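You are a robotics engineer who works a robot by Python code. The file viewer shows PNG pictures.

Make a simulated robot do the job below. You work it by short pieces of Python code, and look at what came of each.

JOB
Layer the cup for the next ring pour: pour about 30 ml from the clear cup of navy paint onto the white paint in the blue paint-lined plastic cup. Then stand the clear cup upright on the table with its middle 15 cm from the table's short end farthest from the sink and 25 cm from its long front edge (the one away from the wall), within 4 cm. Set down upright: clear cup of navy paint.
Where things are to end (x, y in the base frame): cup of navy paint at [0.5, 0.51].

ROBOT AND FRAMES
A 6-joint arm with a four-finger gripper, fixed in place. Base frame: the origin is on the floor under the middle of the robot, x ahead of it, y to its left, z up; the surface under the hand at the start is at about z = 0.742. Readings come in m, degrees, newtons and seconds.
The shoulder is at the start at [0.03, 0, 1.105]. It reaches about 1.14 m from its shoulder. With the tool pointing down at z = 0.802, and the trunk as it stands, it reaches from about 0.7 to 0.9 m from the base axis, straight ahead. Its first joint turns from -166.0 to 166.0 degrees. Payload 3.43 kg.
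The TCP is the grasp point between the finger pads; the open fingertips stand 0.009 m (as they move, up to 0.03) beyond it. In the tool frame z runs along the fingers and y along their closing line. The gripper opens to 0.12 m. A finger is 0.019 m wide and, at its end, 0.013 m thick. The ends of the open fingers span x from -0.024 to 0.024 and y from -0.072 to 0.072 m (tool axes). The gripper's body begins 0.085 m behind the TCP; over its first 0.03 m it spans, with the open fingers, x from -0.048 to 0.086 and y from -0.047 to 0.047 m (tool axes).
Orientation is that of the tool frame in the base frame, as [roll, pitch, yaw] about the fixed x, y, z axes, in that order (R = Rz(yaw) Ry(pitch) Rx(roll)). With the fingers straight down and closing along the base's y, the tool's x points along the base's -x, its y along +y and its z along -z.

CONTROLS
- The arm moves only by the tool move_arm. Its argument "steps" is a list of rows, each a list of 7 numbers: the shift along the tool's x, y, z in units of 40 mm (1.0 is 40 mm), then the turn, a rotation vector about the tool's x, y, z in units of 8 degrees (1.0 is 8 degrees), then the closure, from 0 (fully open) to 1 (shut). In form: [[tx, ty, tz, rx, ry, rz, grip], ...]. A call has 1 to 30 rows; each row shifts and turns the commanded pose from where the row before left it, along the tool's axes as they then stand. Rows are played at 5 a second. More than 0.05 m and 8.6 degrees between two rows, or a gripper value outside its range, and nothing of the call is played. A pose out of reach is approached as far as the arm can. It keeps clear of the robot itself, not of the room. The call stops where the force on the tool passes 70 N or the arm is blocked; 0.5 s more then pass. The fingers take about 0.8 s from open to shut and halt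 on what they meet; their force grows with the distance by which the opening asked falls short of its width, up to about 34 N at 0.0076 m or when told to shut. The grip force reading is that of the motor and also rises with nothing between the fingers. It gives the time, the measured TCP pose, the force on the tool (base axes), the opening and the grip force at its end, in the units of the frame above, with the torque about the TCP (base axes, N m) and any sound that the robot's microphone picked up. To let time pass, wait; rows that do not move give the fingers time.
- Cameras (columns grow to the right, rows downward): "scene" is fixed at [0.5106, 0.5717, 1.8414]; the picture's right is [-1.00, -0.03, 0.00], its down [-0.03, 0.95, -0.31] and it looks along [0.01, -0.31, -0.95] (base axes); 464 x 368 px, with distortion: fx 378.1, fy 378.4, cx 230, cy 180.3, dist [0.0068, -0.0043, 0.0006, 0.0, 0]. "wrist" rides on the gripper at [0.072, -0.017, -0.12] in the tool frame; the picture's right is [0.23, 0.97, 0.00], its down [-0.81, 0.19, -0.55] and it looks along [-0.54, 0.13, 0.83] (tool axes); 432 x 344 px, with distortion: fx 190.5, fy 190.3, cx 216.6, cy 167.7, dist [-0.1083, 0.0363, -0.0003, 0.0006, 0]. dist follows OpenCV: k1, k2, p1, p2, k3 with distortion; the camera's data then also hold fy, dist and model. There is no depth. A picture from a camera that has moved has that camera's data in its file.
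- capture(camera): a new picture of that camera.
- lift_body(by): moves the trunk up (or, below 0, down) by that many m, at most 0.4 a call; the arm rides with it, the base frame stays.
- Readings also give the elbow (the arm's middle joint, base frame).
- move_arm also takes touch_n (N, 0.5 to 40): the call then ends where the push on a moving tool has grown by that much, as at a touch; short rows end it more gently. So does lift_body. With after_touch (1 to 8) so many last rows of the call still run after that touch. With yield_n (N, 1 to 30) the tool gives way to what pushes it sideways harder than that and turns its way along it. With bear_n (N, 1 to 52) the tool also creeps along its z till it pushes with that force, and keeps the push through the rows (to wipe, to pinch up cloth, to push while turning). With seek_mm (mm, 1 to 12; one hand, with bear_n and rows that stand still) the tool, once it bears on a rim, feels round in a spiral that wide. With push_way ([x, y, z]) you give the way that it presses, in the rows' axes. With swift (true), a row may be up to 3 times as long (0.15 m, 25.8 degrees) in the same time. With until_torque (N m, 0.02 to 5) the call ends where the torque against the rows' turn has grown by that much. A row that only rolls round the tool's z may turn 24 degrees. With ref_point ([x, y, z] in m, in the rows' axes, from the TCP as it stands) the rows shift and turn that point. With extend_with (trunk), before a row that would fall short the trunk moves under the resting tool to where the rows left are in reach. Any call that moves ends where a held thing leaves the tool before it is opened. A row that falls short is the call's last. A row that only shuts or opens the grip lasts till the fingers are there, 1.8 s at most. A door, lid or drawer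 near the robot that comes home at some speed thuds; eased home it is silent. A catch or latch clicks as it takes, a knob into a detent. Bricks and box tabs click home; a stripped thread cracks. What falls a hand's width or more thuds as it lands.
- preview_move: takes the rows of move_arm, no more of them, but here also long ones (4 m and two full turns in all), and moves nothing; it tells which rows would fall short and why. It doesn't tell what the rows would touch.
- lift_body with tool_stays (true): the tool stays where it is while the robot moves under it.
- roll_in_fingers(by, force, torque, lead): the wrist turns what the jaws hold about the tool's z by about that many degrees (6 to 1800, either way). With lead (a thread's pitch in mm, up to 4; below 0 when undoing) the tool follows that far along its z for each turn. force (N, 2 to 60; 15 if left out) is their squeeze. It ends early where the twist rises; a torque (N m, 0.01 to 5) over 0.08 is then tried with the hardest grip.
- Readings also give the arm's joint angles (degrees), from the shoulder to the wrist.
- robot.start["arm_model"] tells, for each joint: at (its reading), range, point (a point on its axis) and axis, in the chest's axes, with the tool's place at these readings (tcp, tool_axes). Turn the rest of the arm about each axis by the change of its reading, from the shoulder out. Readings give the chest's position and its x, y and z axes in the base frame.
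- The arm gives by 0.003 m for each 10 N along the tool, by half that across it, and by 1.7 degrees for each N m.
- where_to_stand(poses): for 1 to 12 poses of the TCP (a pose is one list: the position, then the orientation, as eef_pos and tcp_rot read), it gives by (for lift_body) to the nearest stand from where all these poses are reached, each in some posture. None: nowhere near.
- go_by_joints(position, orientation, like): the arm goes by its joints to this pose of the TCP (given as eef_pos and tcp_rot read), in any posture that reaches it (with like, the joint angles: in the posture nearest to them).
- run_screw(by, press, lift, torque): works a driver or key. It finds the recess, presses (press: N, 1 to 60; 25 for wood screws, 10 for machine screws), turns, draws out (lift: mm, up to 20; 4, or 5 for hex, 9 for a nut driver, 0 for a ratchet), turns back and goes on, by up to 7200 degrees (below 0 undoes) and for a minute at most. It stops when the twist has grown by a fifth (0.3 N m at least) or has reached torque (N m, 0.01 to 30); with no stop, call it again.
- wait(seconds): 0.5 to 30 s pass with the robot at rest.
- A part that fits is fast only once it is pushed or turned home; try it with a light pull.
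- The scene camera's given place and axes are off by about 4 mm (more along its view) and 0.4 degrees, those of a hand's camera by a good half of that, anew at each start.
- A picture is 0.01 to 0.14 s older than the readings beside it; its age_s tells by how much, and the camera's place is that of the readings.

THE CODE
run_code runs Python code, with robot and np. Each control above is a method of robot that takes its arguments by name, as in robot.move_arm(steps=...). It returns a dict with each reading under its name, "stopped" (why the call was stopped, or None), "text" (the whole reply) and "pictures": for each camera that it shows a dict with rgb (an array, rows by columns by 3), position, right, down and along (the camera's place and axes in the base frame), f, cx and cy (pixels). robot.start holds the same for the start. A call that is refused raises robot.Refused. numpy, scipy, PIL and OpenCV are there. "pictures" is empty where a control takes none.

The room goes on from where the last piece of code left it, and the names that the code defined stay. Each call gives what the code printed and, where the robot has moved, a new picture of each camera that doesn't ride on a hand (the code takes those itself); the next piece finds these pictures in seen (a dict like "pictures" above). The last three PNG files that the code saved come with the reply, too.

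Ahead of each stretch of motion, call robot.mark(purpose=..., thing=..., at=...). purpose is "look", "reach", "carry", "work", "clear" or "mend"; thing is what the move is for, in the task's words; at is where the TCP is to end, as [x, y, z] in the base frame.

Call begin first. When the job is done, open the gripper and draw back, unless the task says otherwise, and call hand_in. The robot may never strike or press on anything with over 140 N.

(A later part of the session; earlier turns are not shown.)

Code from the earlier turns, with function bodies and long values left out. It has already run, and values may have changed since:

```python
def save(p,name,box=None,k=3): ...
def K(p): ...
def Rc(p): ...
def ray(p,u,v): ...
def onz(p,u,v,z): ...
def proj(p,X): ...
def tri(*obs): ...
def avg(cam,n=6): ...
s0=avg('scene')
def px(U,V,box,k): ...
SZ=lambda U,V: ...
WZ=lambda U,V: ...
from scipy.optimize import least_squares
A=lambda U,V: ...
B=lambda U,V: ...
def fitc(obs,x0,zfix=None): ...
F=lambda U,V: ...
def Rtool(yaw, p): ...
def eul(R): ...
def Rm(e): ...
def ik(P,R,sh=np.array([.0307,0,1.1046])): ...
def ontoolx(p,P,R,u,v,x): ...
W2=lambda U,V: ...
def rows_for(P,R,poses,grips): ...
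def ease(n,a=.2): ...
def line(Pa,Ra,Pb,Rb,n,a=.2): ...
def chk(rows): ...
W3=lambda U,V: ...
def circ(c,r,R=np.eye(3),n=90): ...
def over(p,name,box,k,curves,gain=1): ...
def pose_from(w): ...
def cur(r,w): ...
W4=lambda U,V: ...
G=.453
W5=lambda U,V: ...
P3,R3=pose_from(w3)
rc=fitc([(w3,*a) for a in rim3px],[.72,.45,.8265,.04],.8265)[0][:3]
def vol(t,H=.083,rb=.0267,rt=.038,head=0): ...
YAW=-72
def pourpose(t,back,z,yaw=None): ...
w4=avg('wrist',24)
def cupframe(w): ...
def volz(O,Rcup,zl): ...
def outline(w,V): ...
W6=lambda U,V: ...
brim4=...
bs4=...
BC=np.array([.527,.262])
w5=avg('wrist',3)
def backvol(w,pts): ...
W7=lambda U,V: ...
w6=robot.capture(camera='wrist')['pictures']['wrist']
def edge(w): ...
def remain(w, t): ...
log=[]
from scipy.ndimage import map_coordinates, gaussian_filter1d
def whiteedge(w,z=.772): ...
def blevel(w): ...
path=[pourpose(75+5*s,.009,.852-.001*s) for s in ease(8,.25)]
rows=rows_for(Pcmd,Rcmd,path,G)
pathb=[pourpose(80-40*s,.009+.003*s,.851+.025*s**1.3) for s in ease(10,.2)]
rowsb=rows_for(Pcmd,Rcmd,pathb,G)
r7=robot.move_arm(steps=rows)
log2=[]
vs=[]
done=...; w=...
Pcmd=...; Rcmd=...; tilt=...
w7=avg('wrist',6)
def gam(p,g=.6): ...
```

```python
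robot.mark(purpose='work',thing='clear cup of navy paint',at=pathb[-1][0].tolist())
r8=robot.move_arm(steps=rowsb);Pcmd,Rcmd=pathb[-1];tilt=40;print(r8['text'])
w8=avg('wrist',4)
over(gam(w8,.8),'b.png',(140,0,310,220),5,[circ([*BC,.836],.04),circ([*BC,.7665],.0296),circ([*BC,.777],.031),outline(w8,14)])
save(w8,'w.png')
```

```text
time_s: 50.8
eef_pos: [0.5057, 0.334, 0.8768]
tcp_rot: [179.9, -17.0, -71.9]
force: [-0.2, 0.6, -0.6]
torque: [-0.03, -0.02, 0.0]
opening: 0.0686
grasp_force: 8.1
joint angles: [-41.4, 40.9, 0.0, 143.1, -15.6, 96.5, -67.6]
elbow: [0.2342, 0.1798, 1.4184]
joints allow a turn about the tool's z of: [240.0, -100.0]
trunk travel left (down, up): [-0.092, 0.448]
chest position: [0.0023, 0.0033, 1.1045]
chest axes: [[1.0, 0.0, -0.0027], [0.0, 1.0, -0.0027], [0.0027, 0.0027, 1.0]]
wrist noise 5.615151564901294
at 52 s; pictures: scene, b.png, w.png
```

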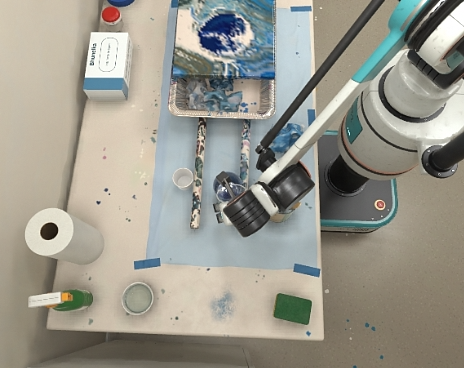

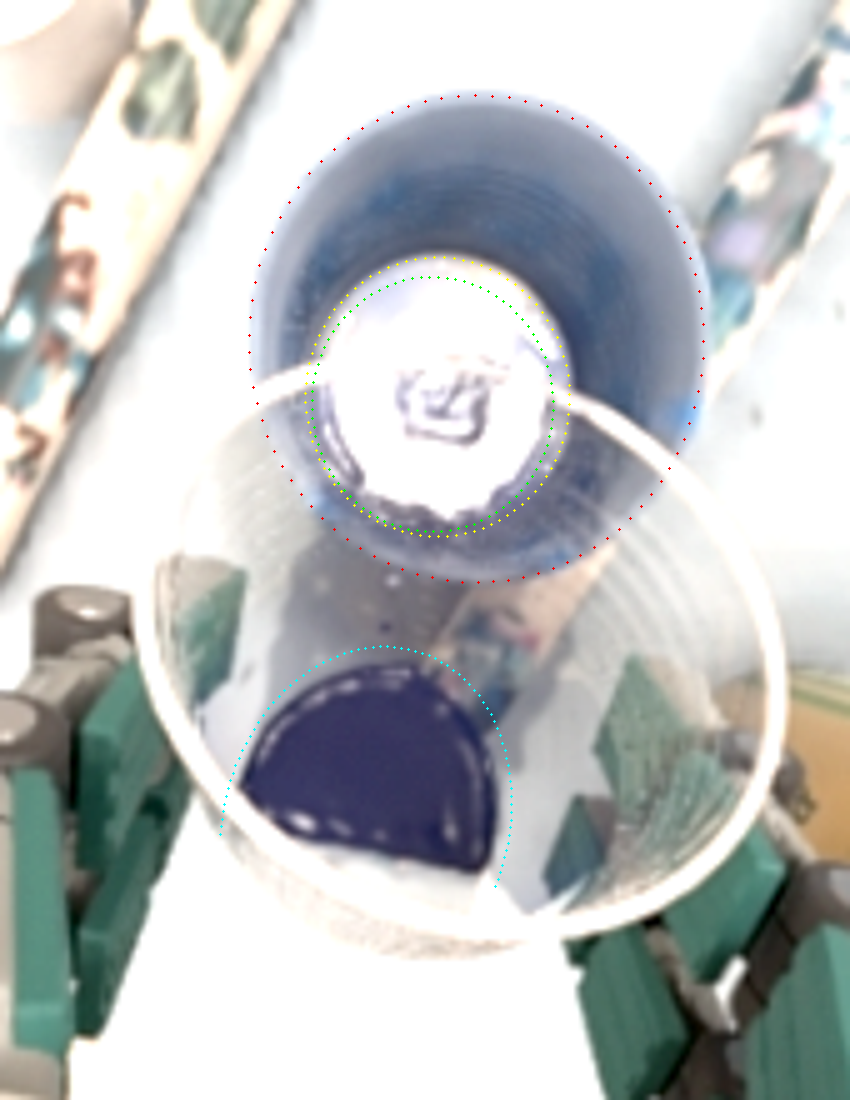

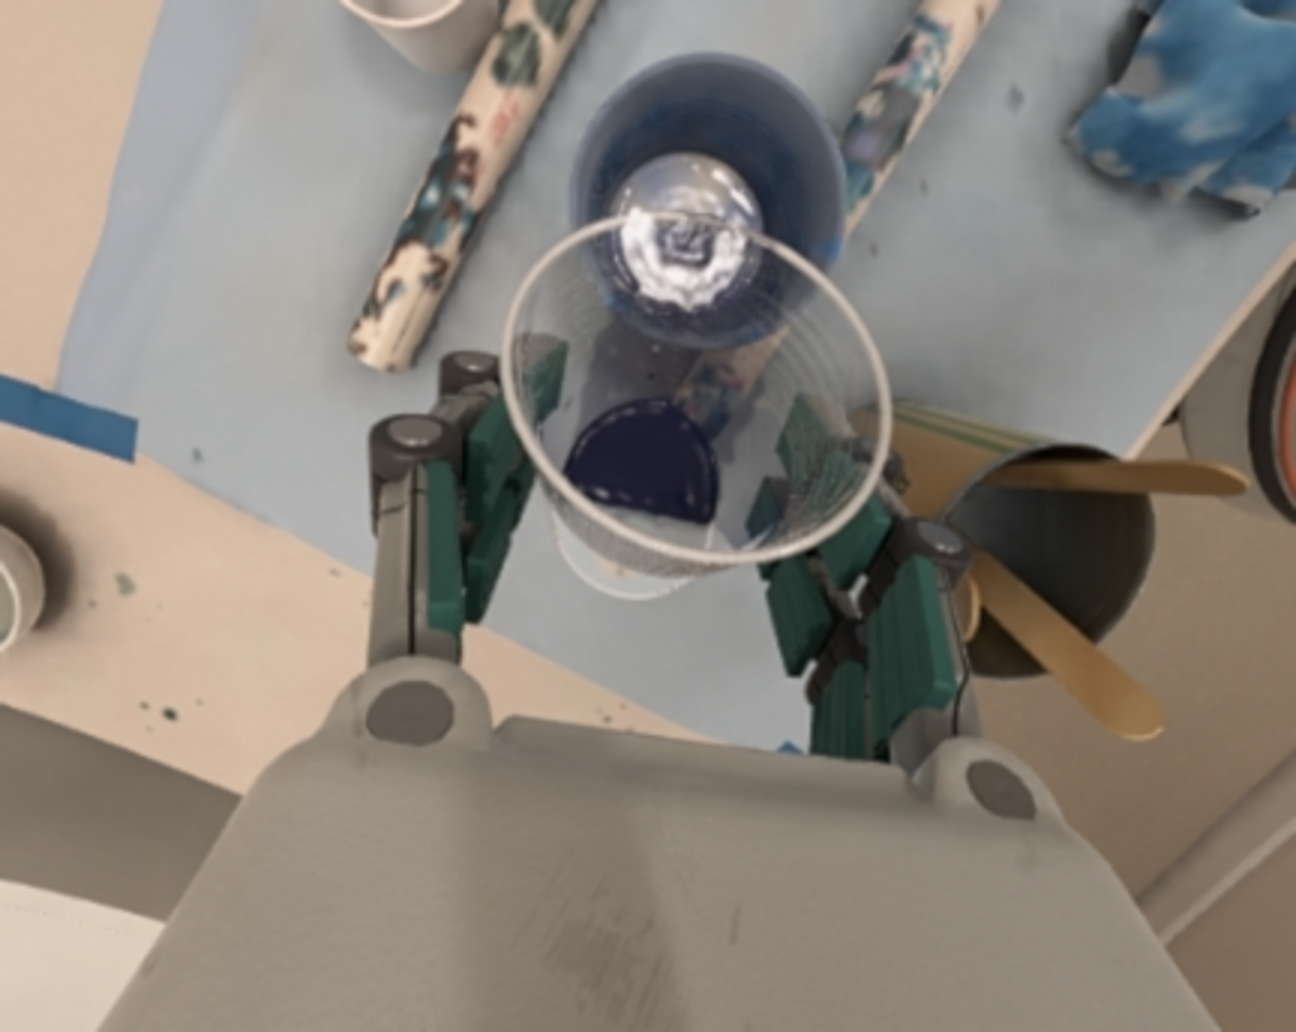

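```python
w8=avg('wrist',20)
def rimedge(w,z=.836):
    g=w['rgb'].astype(float)[:,:,0];pts=[];rs=np.linspace(.036,.046,41)
    for a in np.linspace(0,2*np.pi,90,endpoint=False):
        uv=proj(w,np.c_[BC[0]+rs*np.cos(a),BC[1]+rs*np.sin(a),z+0*rs])
        if uv[:,1].min()<1: continue
        v=gaussian_filter1d(map_coordinates(g,[uv[:,1],uv[:,0]],order=1),3,order=1);pts.append(uv[np.argmax(v)])
    return pts
def surfedge(w,z,r):
    g=w['rgb'].astype(float)[:,:,0];pts=[];rs=np.linspace(r-.004,r+.004,41)
    for a in np.radians(np.linspace(-72-75,-72+75,40)):
        uv=proj(w,np.c_[BC[0]+rs*np.cos(a),BC[1]+rs*np.sin(a),z+0*rs])
        v=gaussian_filter1d(map_coordinates(g,[uv[:,1],uv[:,0]],order=3),3,order=1);pts.append(uv[np.argmin(v)])
    return pts
res=[]
for w,z,r in[(w4,.7665,.0296),(w8,.777,.031)]:
    X=np.array([onz(w,*p,.836)[:2] for p in rimedge(w)])
    q=least_squares(lambda q:np.linalg.norm(X-q[:2],axis=1)-q[2],[*BC,.04],loss='soft_l1',f_scale=.0003).x
    D=np.array([ray(w,*p) for p in surfedge(w,z,r)]);o=np.array(w['position'])
    f=lambda a:np.linalg.norm((o+D*((a[0]-o[2])/D[:,2])[:,None])[:,:2]-q[:2],axis=1)-(.0298+.135*(a[0]-.768))
    a=least_squares(f,[z],loss='soft_l1',f_scale=.0003);print(q.round(4),a.x.round(4),a.fun.std().round(5));res.append(a.x[0])
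rm=.0298+.135*(np.mean(res)-.768);print('poured ml',np.pi*rm**2*(res[1]-res[0])*1e6)
print('left',backvol(w8,[W7(320,843),W7(400,857)]))
save(w8,'b.png',(185,10,290,120),9)
```

```text
wrist noise 5.074870860130493
[0.5265 0.2635 0.0403] [0.7692] 0.0002
[0.5269 0.2609 0.0402] [0.7758] 0.00132
poured ml 18.95970479590476
left [(np.float64(11.1), 'head mm', np.float64(-38.8), array([ 1.4,  8.2, -0. ])), (np.float64(10.7), 'head mm', np.float64(-39.1), array([ 1.7, -7.5,  0. ]))]
at 53 s; pictures: b.png
```

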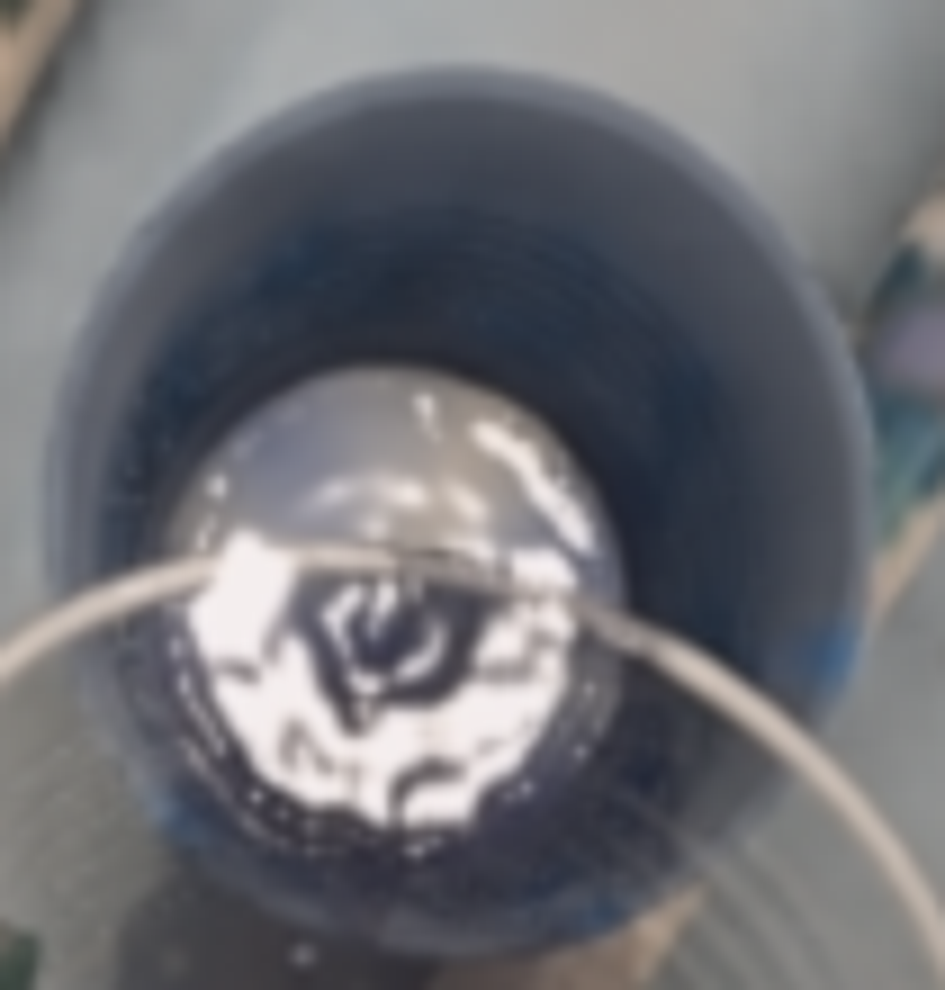

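```python
def surfedge(w,z,r):
    g=w['rgb'].astype(float)[:,:,0];pts=[];rs=np.linspace(r-.005,r+.005,51)
    for a in np.radians(np.linspace(-72-65,-72+65,40)):
        uv=proj(w,np.c_[BC[0]+rs*np.cos(a),BC[1]+rs*np.sin(a),z+0*rs])
        v=gaussian_filter1d(map_coordinates(g,[uv[:,1],uv[:,0]],order=3),2,order=1)
        m=[i for i in range(1,50) if v[i]<=v[i-1] and v[i]<=v[i+1] and v[i]<-1.5]
        if m: pts.append(uv[m[-1]])
    return pts
res=[]
for w,z,r,nm in[(w4,.7665,.0296,'a.png'),(w8,.777,.031,'b.png')]:
    X=np.array([onz(w,*p,.836)[:2] for p in rimedge(w)])
    q=least_squares(lambda q:np.linalg.norm(X-q[:2],axis=1)-q[2],[*BC,.04],loss='cauchy',f_scale=.0003).x
    D=np.array([ray(w,*p) for p in surfedge(w,z,r)]);o=np.array(w['position'])
    f=lambda a:np.linalg.norm((o+D*((a[0]-o[2])/D[:,2])[:,None])[:,:2]-q[:2],axis=1)-(.0298+.135*(a[0]-.768))
    a=least_squares(f,[z],loss='soft_l1',f_scale=.0003);print(q.round(4),a.x.round(4),a.fun.std().round(5));res.append(a.x[0])
    over(w,nm,(185,0,295,120),8,[o+D*.2,np.c_[X,0*X[:,0]+.836],circ([*q[:2],.836],q[2])])
rm=.0298+.135*(np.mean(res)-.768);print('poured ml',np.pi*rm**2*(res[1]-res[0])*1e6)
```

```text
[0.5267 0.2634 0.0402] [0.7691] 0.00026
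[0.5268 0.2613 0.0406] [0.7776] 0.00095
poured ml 25.098496655959224
at 53 s; pictures: a.png, b.png
```

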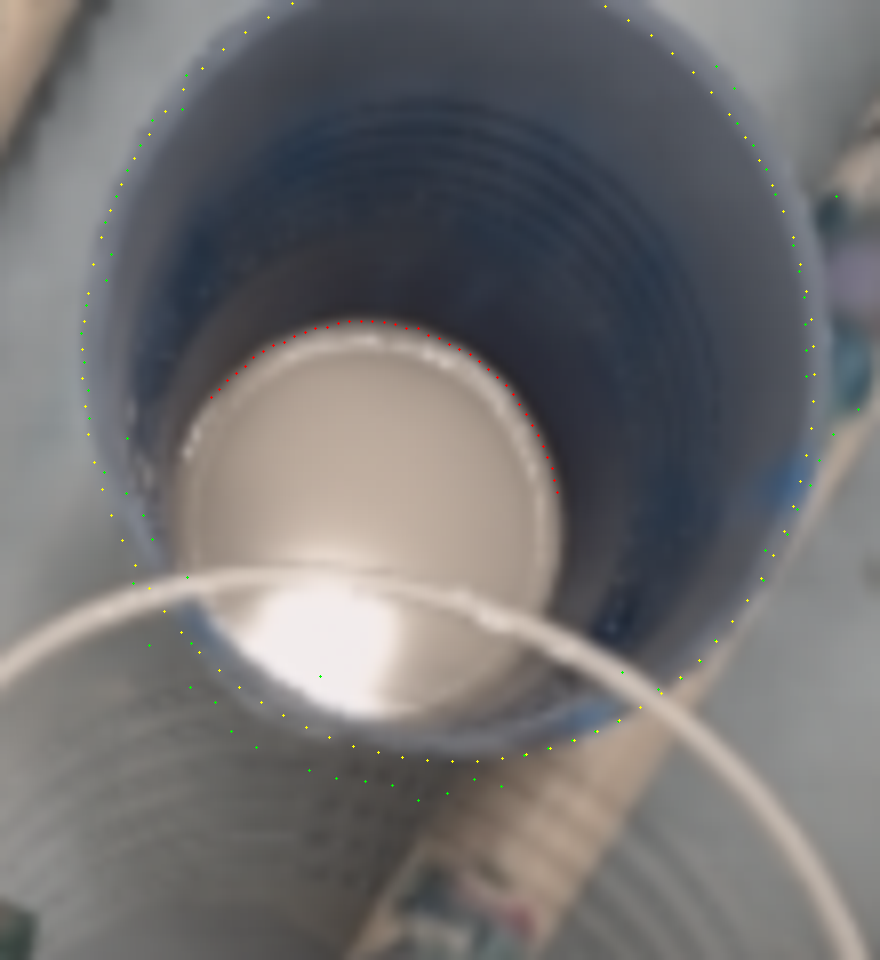

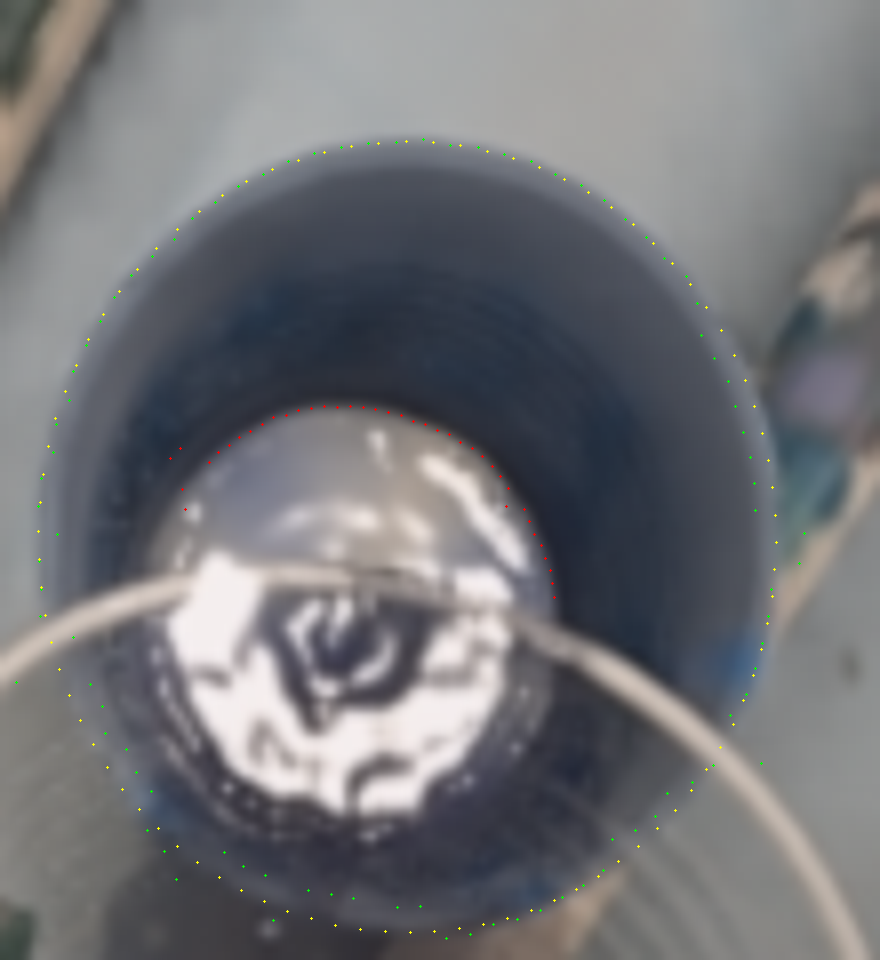

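```python
W8=lambda U,V:px(U,V,(185,10),9)
brim8=[(w8,*W8(*a)) for a in [(460,82),(255,140),(110,290),(62,480),(160,810),(330,915),(480,942),(600,920),(835,665),(862,480),(812,290),(660,133)]]
res=[]
for w,z,r,br in[(w4,.7665,.0296,brim4),(w8,.777,.031,brim8)]:
    q,e=fitc(br,[*BC,.836,.04],.836)
    D=np.array([ray(w,*p) for p in surfedge(w,z,r)]);o=np.array(w['position'])
    f=lambda a:np.linalg.norm((o+D*((a[0]-o[2])/D[:,2])[:,None])[:,:2]-q[:2],axis=1)-(.0298+.135*(a[0]-.768))
    a=least_squares(f,[z],loss='soft_l1',f_scale=.0003);print(q.round(4),e,a.x.round(4));res.append(a.x[0])
rm=.0298+.135*(np.mean(res)-.768);print('poured ml',np.pi*rm**2*(res[1]-res[0])*1e6)
for a,b in [((1021,64),(1015,96)),((931,152),(924,186)),((883,215),(874,248)),((191,421),(196,455))]:
    print(onz(w4,*F(*a),.742).round(4),onz(w8,*F(*b),.742).round(4))
bs8=[(w8,*W8(*a)) for a in [(163,540),(200,455),(290,388),(380,366),(480,385),(570,455),(615,530),(628,600),(605,745),(540,812),(420,862),(290,855),(180,740)]]
for pts in(bs4,bs8):
    f=lambda q:[np.linalg.norm(onz(*p,q[2])[:2]-q[:2])-(.0298+.135*(q[2]-.768)) for p in pts]
    print('width level',least_squares(f,[*BC,.77]).x.round(4))
# plan the carry to the final place
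Rf=Rtool(-35,33); BASE_T=R3.T@(np.array([rc[0],rc[1],.7425])-P3)
Pf=np.array([.502,.51,.742])-Rf@BASE_T;print(Pf)
Pa=Pf+[0,0,.008];path=[]
for s in ease(18,.3):
    sh=1-(1-s)**1.4
    P=Pcmd+(Pa-Pcmd)*sh;P[2]=Pcmd[2]+(Pa[2]-Pcmd[2])*s**2.5
    path.append((P,Rtool(YAW+(-35-YAW)*sh,73-40*sh)))
for P,R in path[1::2]: print(P.round(3),(P+R@BASE_T).round(3),*ik(P,R))
rows=rows_for(Pcmd,Rcmd,path,G);chk(rows)
print(robot.preview_move(steps=rows)['text'])
```

```text
[0.527  0.2619 0.836  0.04  ] 0.00035 [0.7665]
[0.5269 0.2608 0.836  0.0394] 0.00034 [0.7767]
poured ml 29.37389891352868
[0.4305 0.1222 0.742 ] [0.4313 0.121  0.742 ]
[0.4447 0.1764 0.742 ] [0.4448 0.1753 0.742 ]
[0.4483 0.2121 0.742 ] [0.4492 0.2105 0.742 ]
[0.681  0.4576 0.742 ] [0.6808 0.4565 0.742 ]
width level [0.5268 0.2621 0.7679]
width level [0.5268 0.261  0.778 ]
[0.49589087 0.51702727 0.78605946]
[0.506 0.342 0.877] [0.497 0.36  0.837] [-42.7  42.2 142.8 -17.2  97.2 -67.9] [0.48  0.415 1.107] [0.406 0.347 1.107]
[0.505 0.364 0.876] [0.496 0.378 0.835] [-46.1  44.3 142.  -21.8  98.6 -69.5] [0.465 0.452 1.099] [0.396 0.38  1.099]
[0.503 0.398 0.874] [0.495 0.406 0.83 ] [-51.1  48.1 141.4 -29.3 100.2 -72.5] [0.439 0.505 1.082] [0.376 0.427 1.082]
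[0.501 0.432 0.867] [0.496 0.435 0.823] [-55.6  52.4 141.6 -37.  100.9 -75.9] [0.408 0.551 1.058] [0.352 0.469 1.058]
[0.499 0.463 0.856] [0.497 0.461 0.811] [-59.3  56.9 142.5 -44.1 100.8 -79.1] [0.379 0.586 1.027] [0.328 0.5   1.027]
[0.497 0.489 0.838] [0.499 0.484 0.793] [-62.1  61.7 143.9 -50.1  99.9 -81.8] [0.355 0.612 0.992] [0.308 0.523 0.992]
[0.496 0.508 0.816] [0.501 0.502 0.772] [-64.   66.3 145.5 -54.5  98.8 -83.8] [0.337 0.627 0.956] [0.293 0.537 0.956]
[0.496 0.516 0.8  ] [0.502 0.509 0.756] [-64.7  69.  146.5 -56.3  98.3 -84.5] [0.33  0.633 0.933] [0.287 0.543 0.933]
[0.496 0.517 0.794] [0.502 0.51  0.75 ] [-64.8  69.9 146.8 -56.6  98.2 -84.6] [0.329 0.634 0.926] [0.286 0.543 0.926]
18 rows; max step mm 18.4 deg 5.46
every row is in reach
at 53 s; pictures: scene
```

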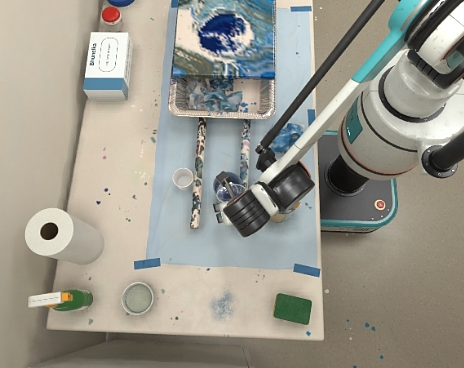

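```python
Rf=Rtool(-28,33);Pf=np.array([.502,.51,.742])-Rf@BASE_T
Pa=Pf+[0,0,.008];path=[]
for s in ease(18,.3):
    sh=1-(1-s)**1.4
    P=Pcmd+(Pa-Pcmd)*sh;P[2]=Pcmd[2]+(Pa[2]-Pcmd[2])*s**2.5
    path.append((P,Rtool(YAW+(-28-YAW)*sh,73-40*sh)))
rows=rows_for(Pcmd,Rcmd,path,G);chk(rows)
robot.mark(purpose='carry',thing='clear cup of navy paint',at=Pf.tolist())
r9=robot.move_arm(steps=rows);print(r9['stopped'],r9['eef_pos'],r9['tcp_rot'],r9['force'],r9['grasp_force'])
if r9['stopped'] is None:
    path=[(Pa-[0,0,d],Rf) for d in(.003,.005,.007,.0085,.010,.0115,.013)]
    r10=robot.move_arm(steps=rows_for(Pa,Rf,path,G),touch_n=2.0);print(r10['text'])
w10=avg('wrist',8);save(w10,'w.png');print(pose_from(w10)[0],Pf)
```

```text
18 rows; max step mm 18.4 deg 5.96
None [0.4943, 0.5172, 0.7934] [179.8, -56.6, -27.9] [-0.1, 0.2, 0.0] 8.9
time_s: 58.5
eef_pos: [0.4944, 0.5168, 0.7845]
tcp_rot: [-179.7, -57.0, -28.2]
force: [0.5, 0.4, 2.1]
torque: [0.0, 0.01, 0.0]
opening: 0.0686
grasp_force: 7.8
joint angles: [-65.1, 68.4, 0.0, 151.4, -57.0, 92.4, -88.0]
elbow: [0.1954, 0.3508, 1.2554]
joints allow a turn about the tool's z of: [260.0, -80.0]
trunk travel left (down, up): [-0.092, 0.448]
chest position: [0.0022, 0.005, 1.1041]
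chest axes: [[1.0, 0.0, -0.002], [0.0, 1.0, -0.0037], [0.002, 0.0037, 1.0]]
stopped in row 6: the force on the tool changed by as much as was asked; the commanded pose now lies on the row's line, as far along as the tool got
wrist noise 9.444489038329902
[0.4955324  0.51708256 0.78462376] [0.49508    0.51623038 0.78605946]
at 60 s; pictures: scene, w.png
```

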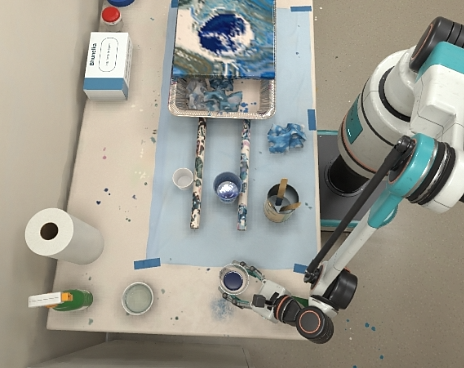

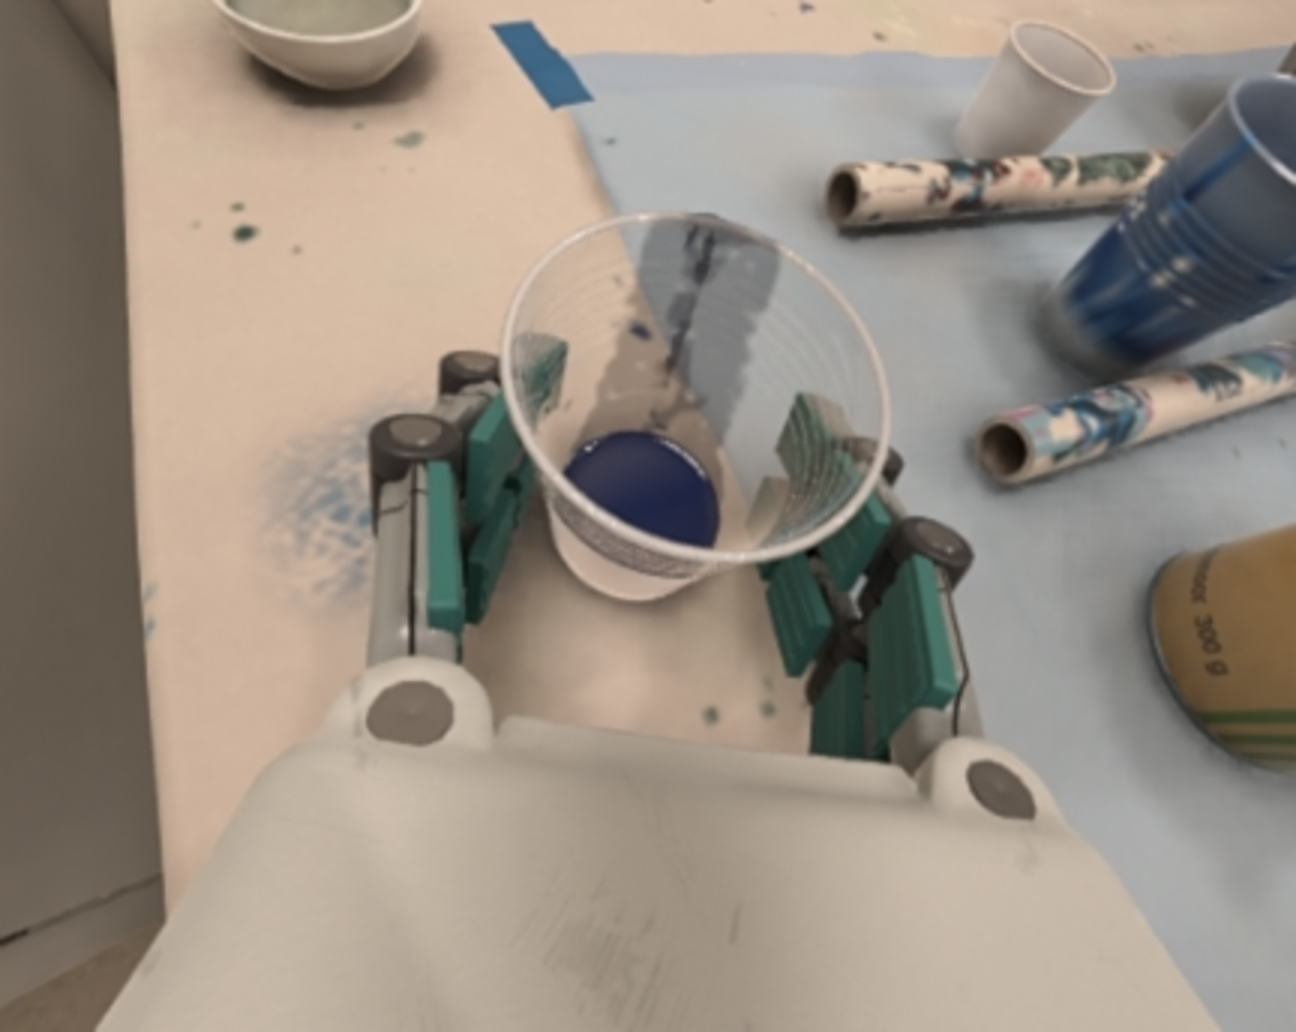

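```python
Pn=np.array([.495,.5168,.7846]);Pe=Pn-Rf[:,2]*.075+[0,0,.10]
path=[(Pn,Rf)]*4+[(Pn-Rf[:,2]*.075*(1-(1-s)**1.6)+np.array([0,0,.10])*s**1.4,Rf) for s in ease(9,.35)]
rows=rows_for(Pn,Rf,path,[.41,.33,.18,.03]+[0]*9);chk(rows)
pv=robot.preview_move(steps=rows)['text'];print(pv)
if 'every row' in pv:
    robot.mark(purpose='clear',thing='clear cup of navy paint',at=Pe.tolist())
    r11=robot.move_arm(steps=rows);print(r11['text'])
s11=avg('scene',2);w11=avg('wrist',8)
over(s11,'s.png',(0,0,464,368),3,[circ([.5,.51,.8275],.0395,n=30)]);save(w11,'w.png')
save(np.hstack([s0['rgb'][140:330,110:320],s11['rgb'][140:330,110:320]]),'a.png',None,4)
```

```text
13 rows; max step mm 27.9 deg 0.0
every row is in reach
time_s: 63.7
eef_pos: [0.4396, 0.5452, 0.9271]
tcp_rot: [-179.9, -56.6, -28.1]
force: [-0.3, 0.3, 0.6]
torque: [-0.01, 0.02, 0.0]
opening: 0.1194
grasp_force: 0.0
joint angles: [-70.2, 52.5, 0.0, 140.1, -56.3, 96.7, -85.2]
elbow: [0.1417, 0.3131, 1.3615]
joints allow a turn about the tool's z of: [250.0, -80.0]
trunk travel left (down, up): [-0.092, 0.448]
chest position: [0.0019, 0.005, 1.1041]
chest axes: [[1.0, 0.0, -0.0017], [0.0, 1.0, -0.0037], [0.0017, 0.0037, 1.0]]
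scene noise 0.416327968828086
wrist noise 6.141917023424488
at 64 s; pictures: scene, s.png, w.png, a.png
```

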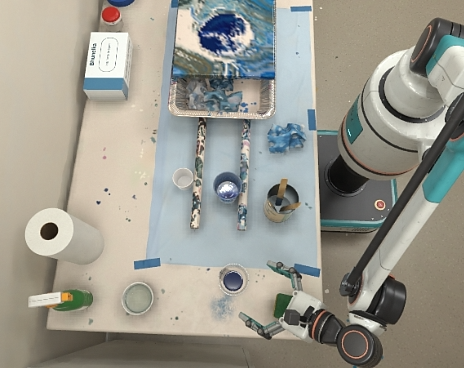

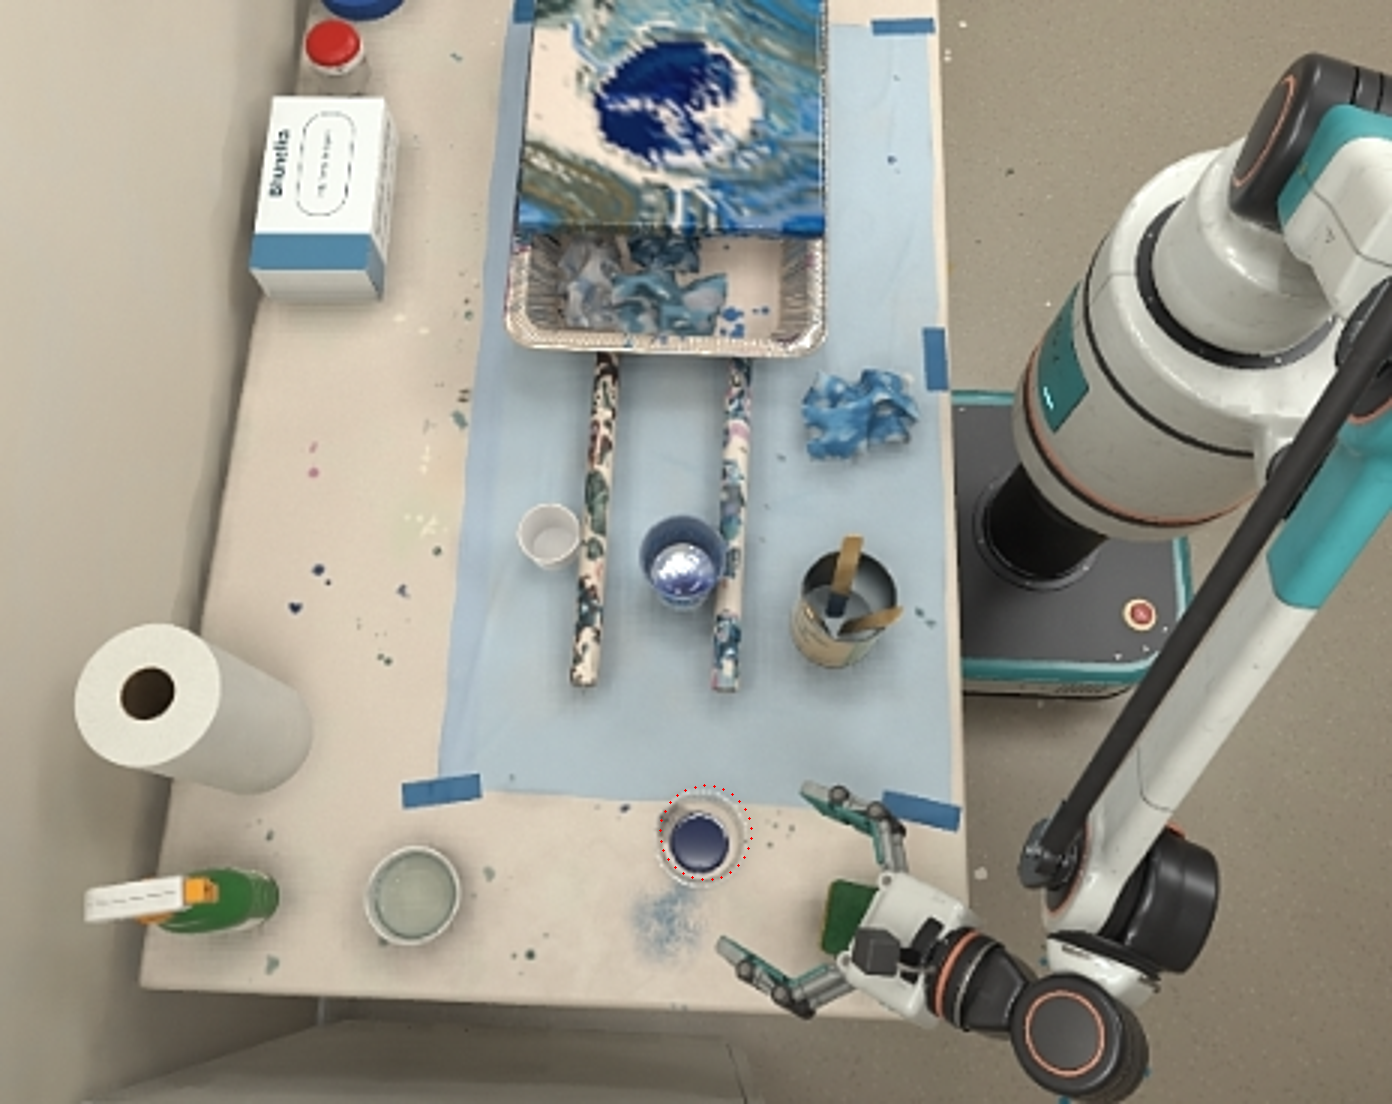

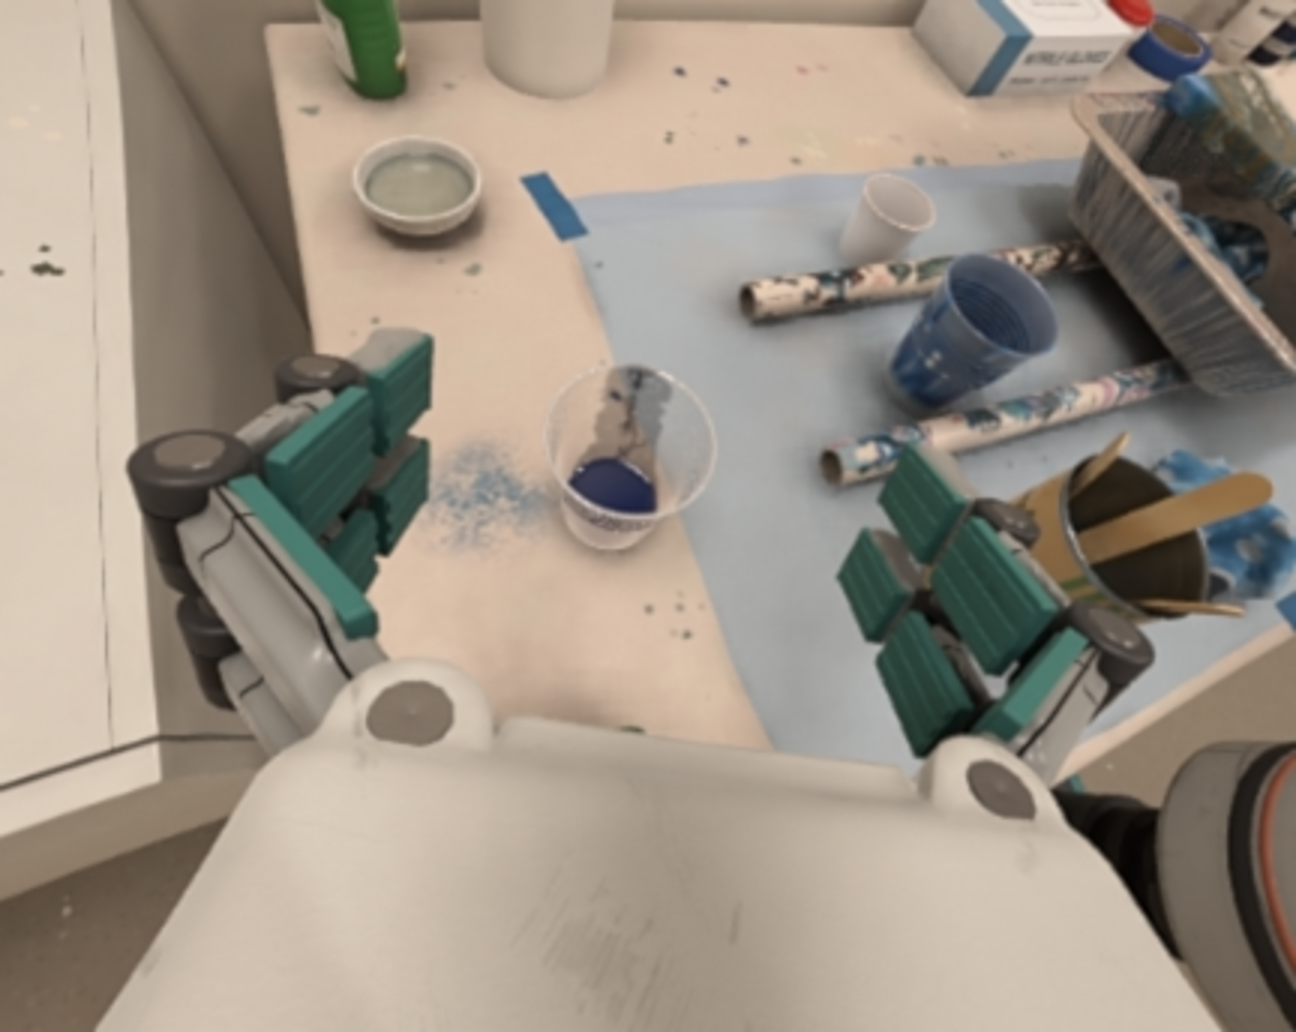

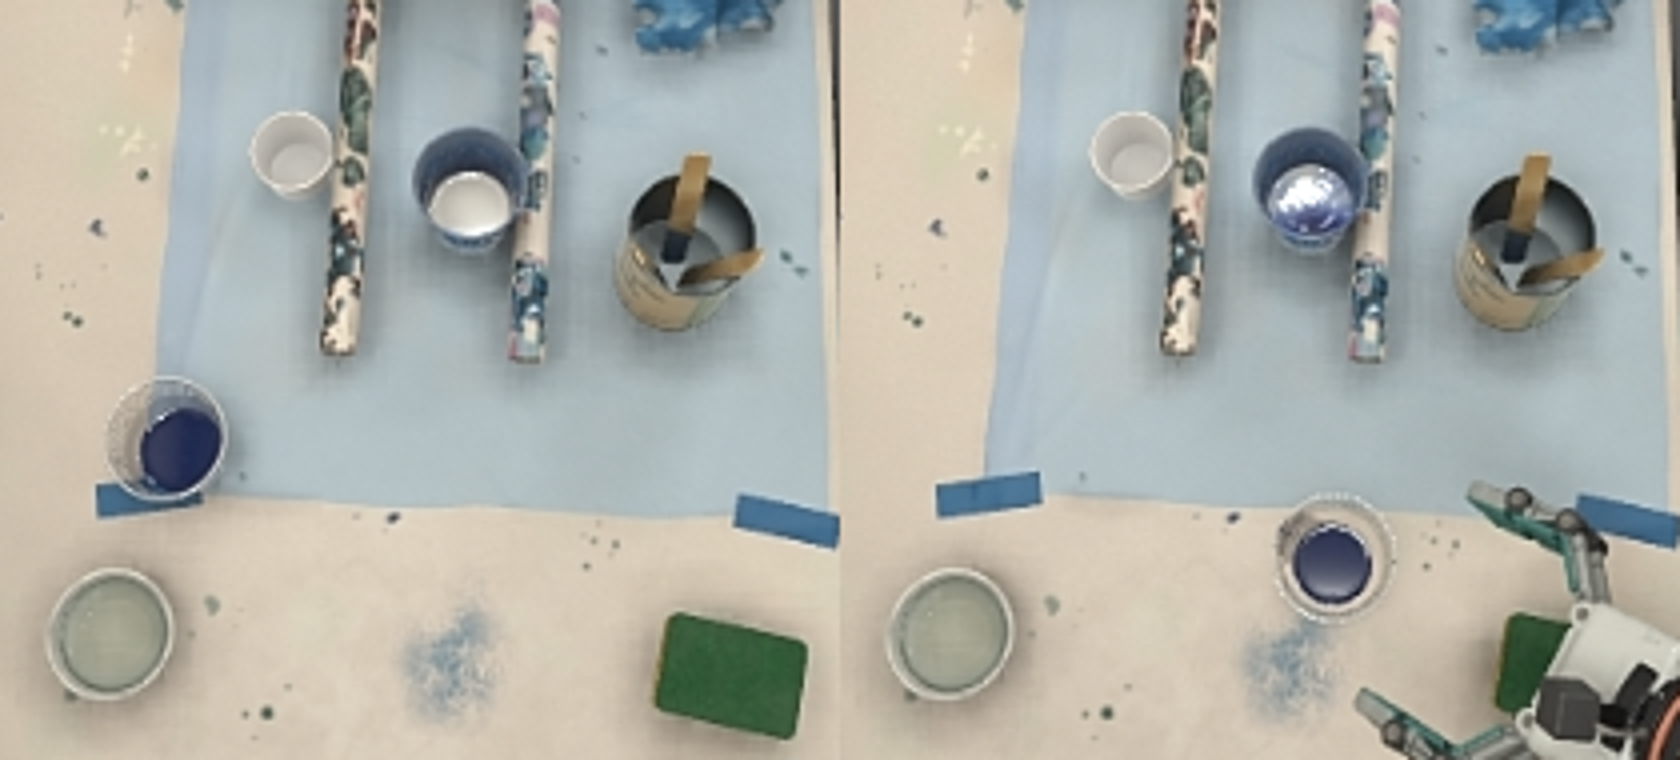

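Request:
hand_in()

```text
Handed in.
```

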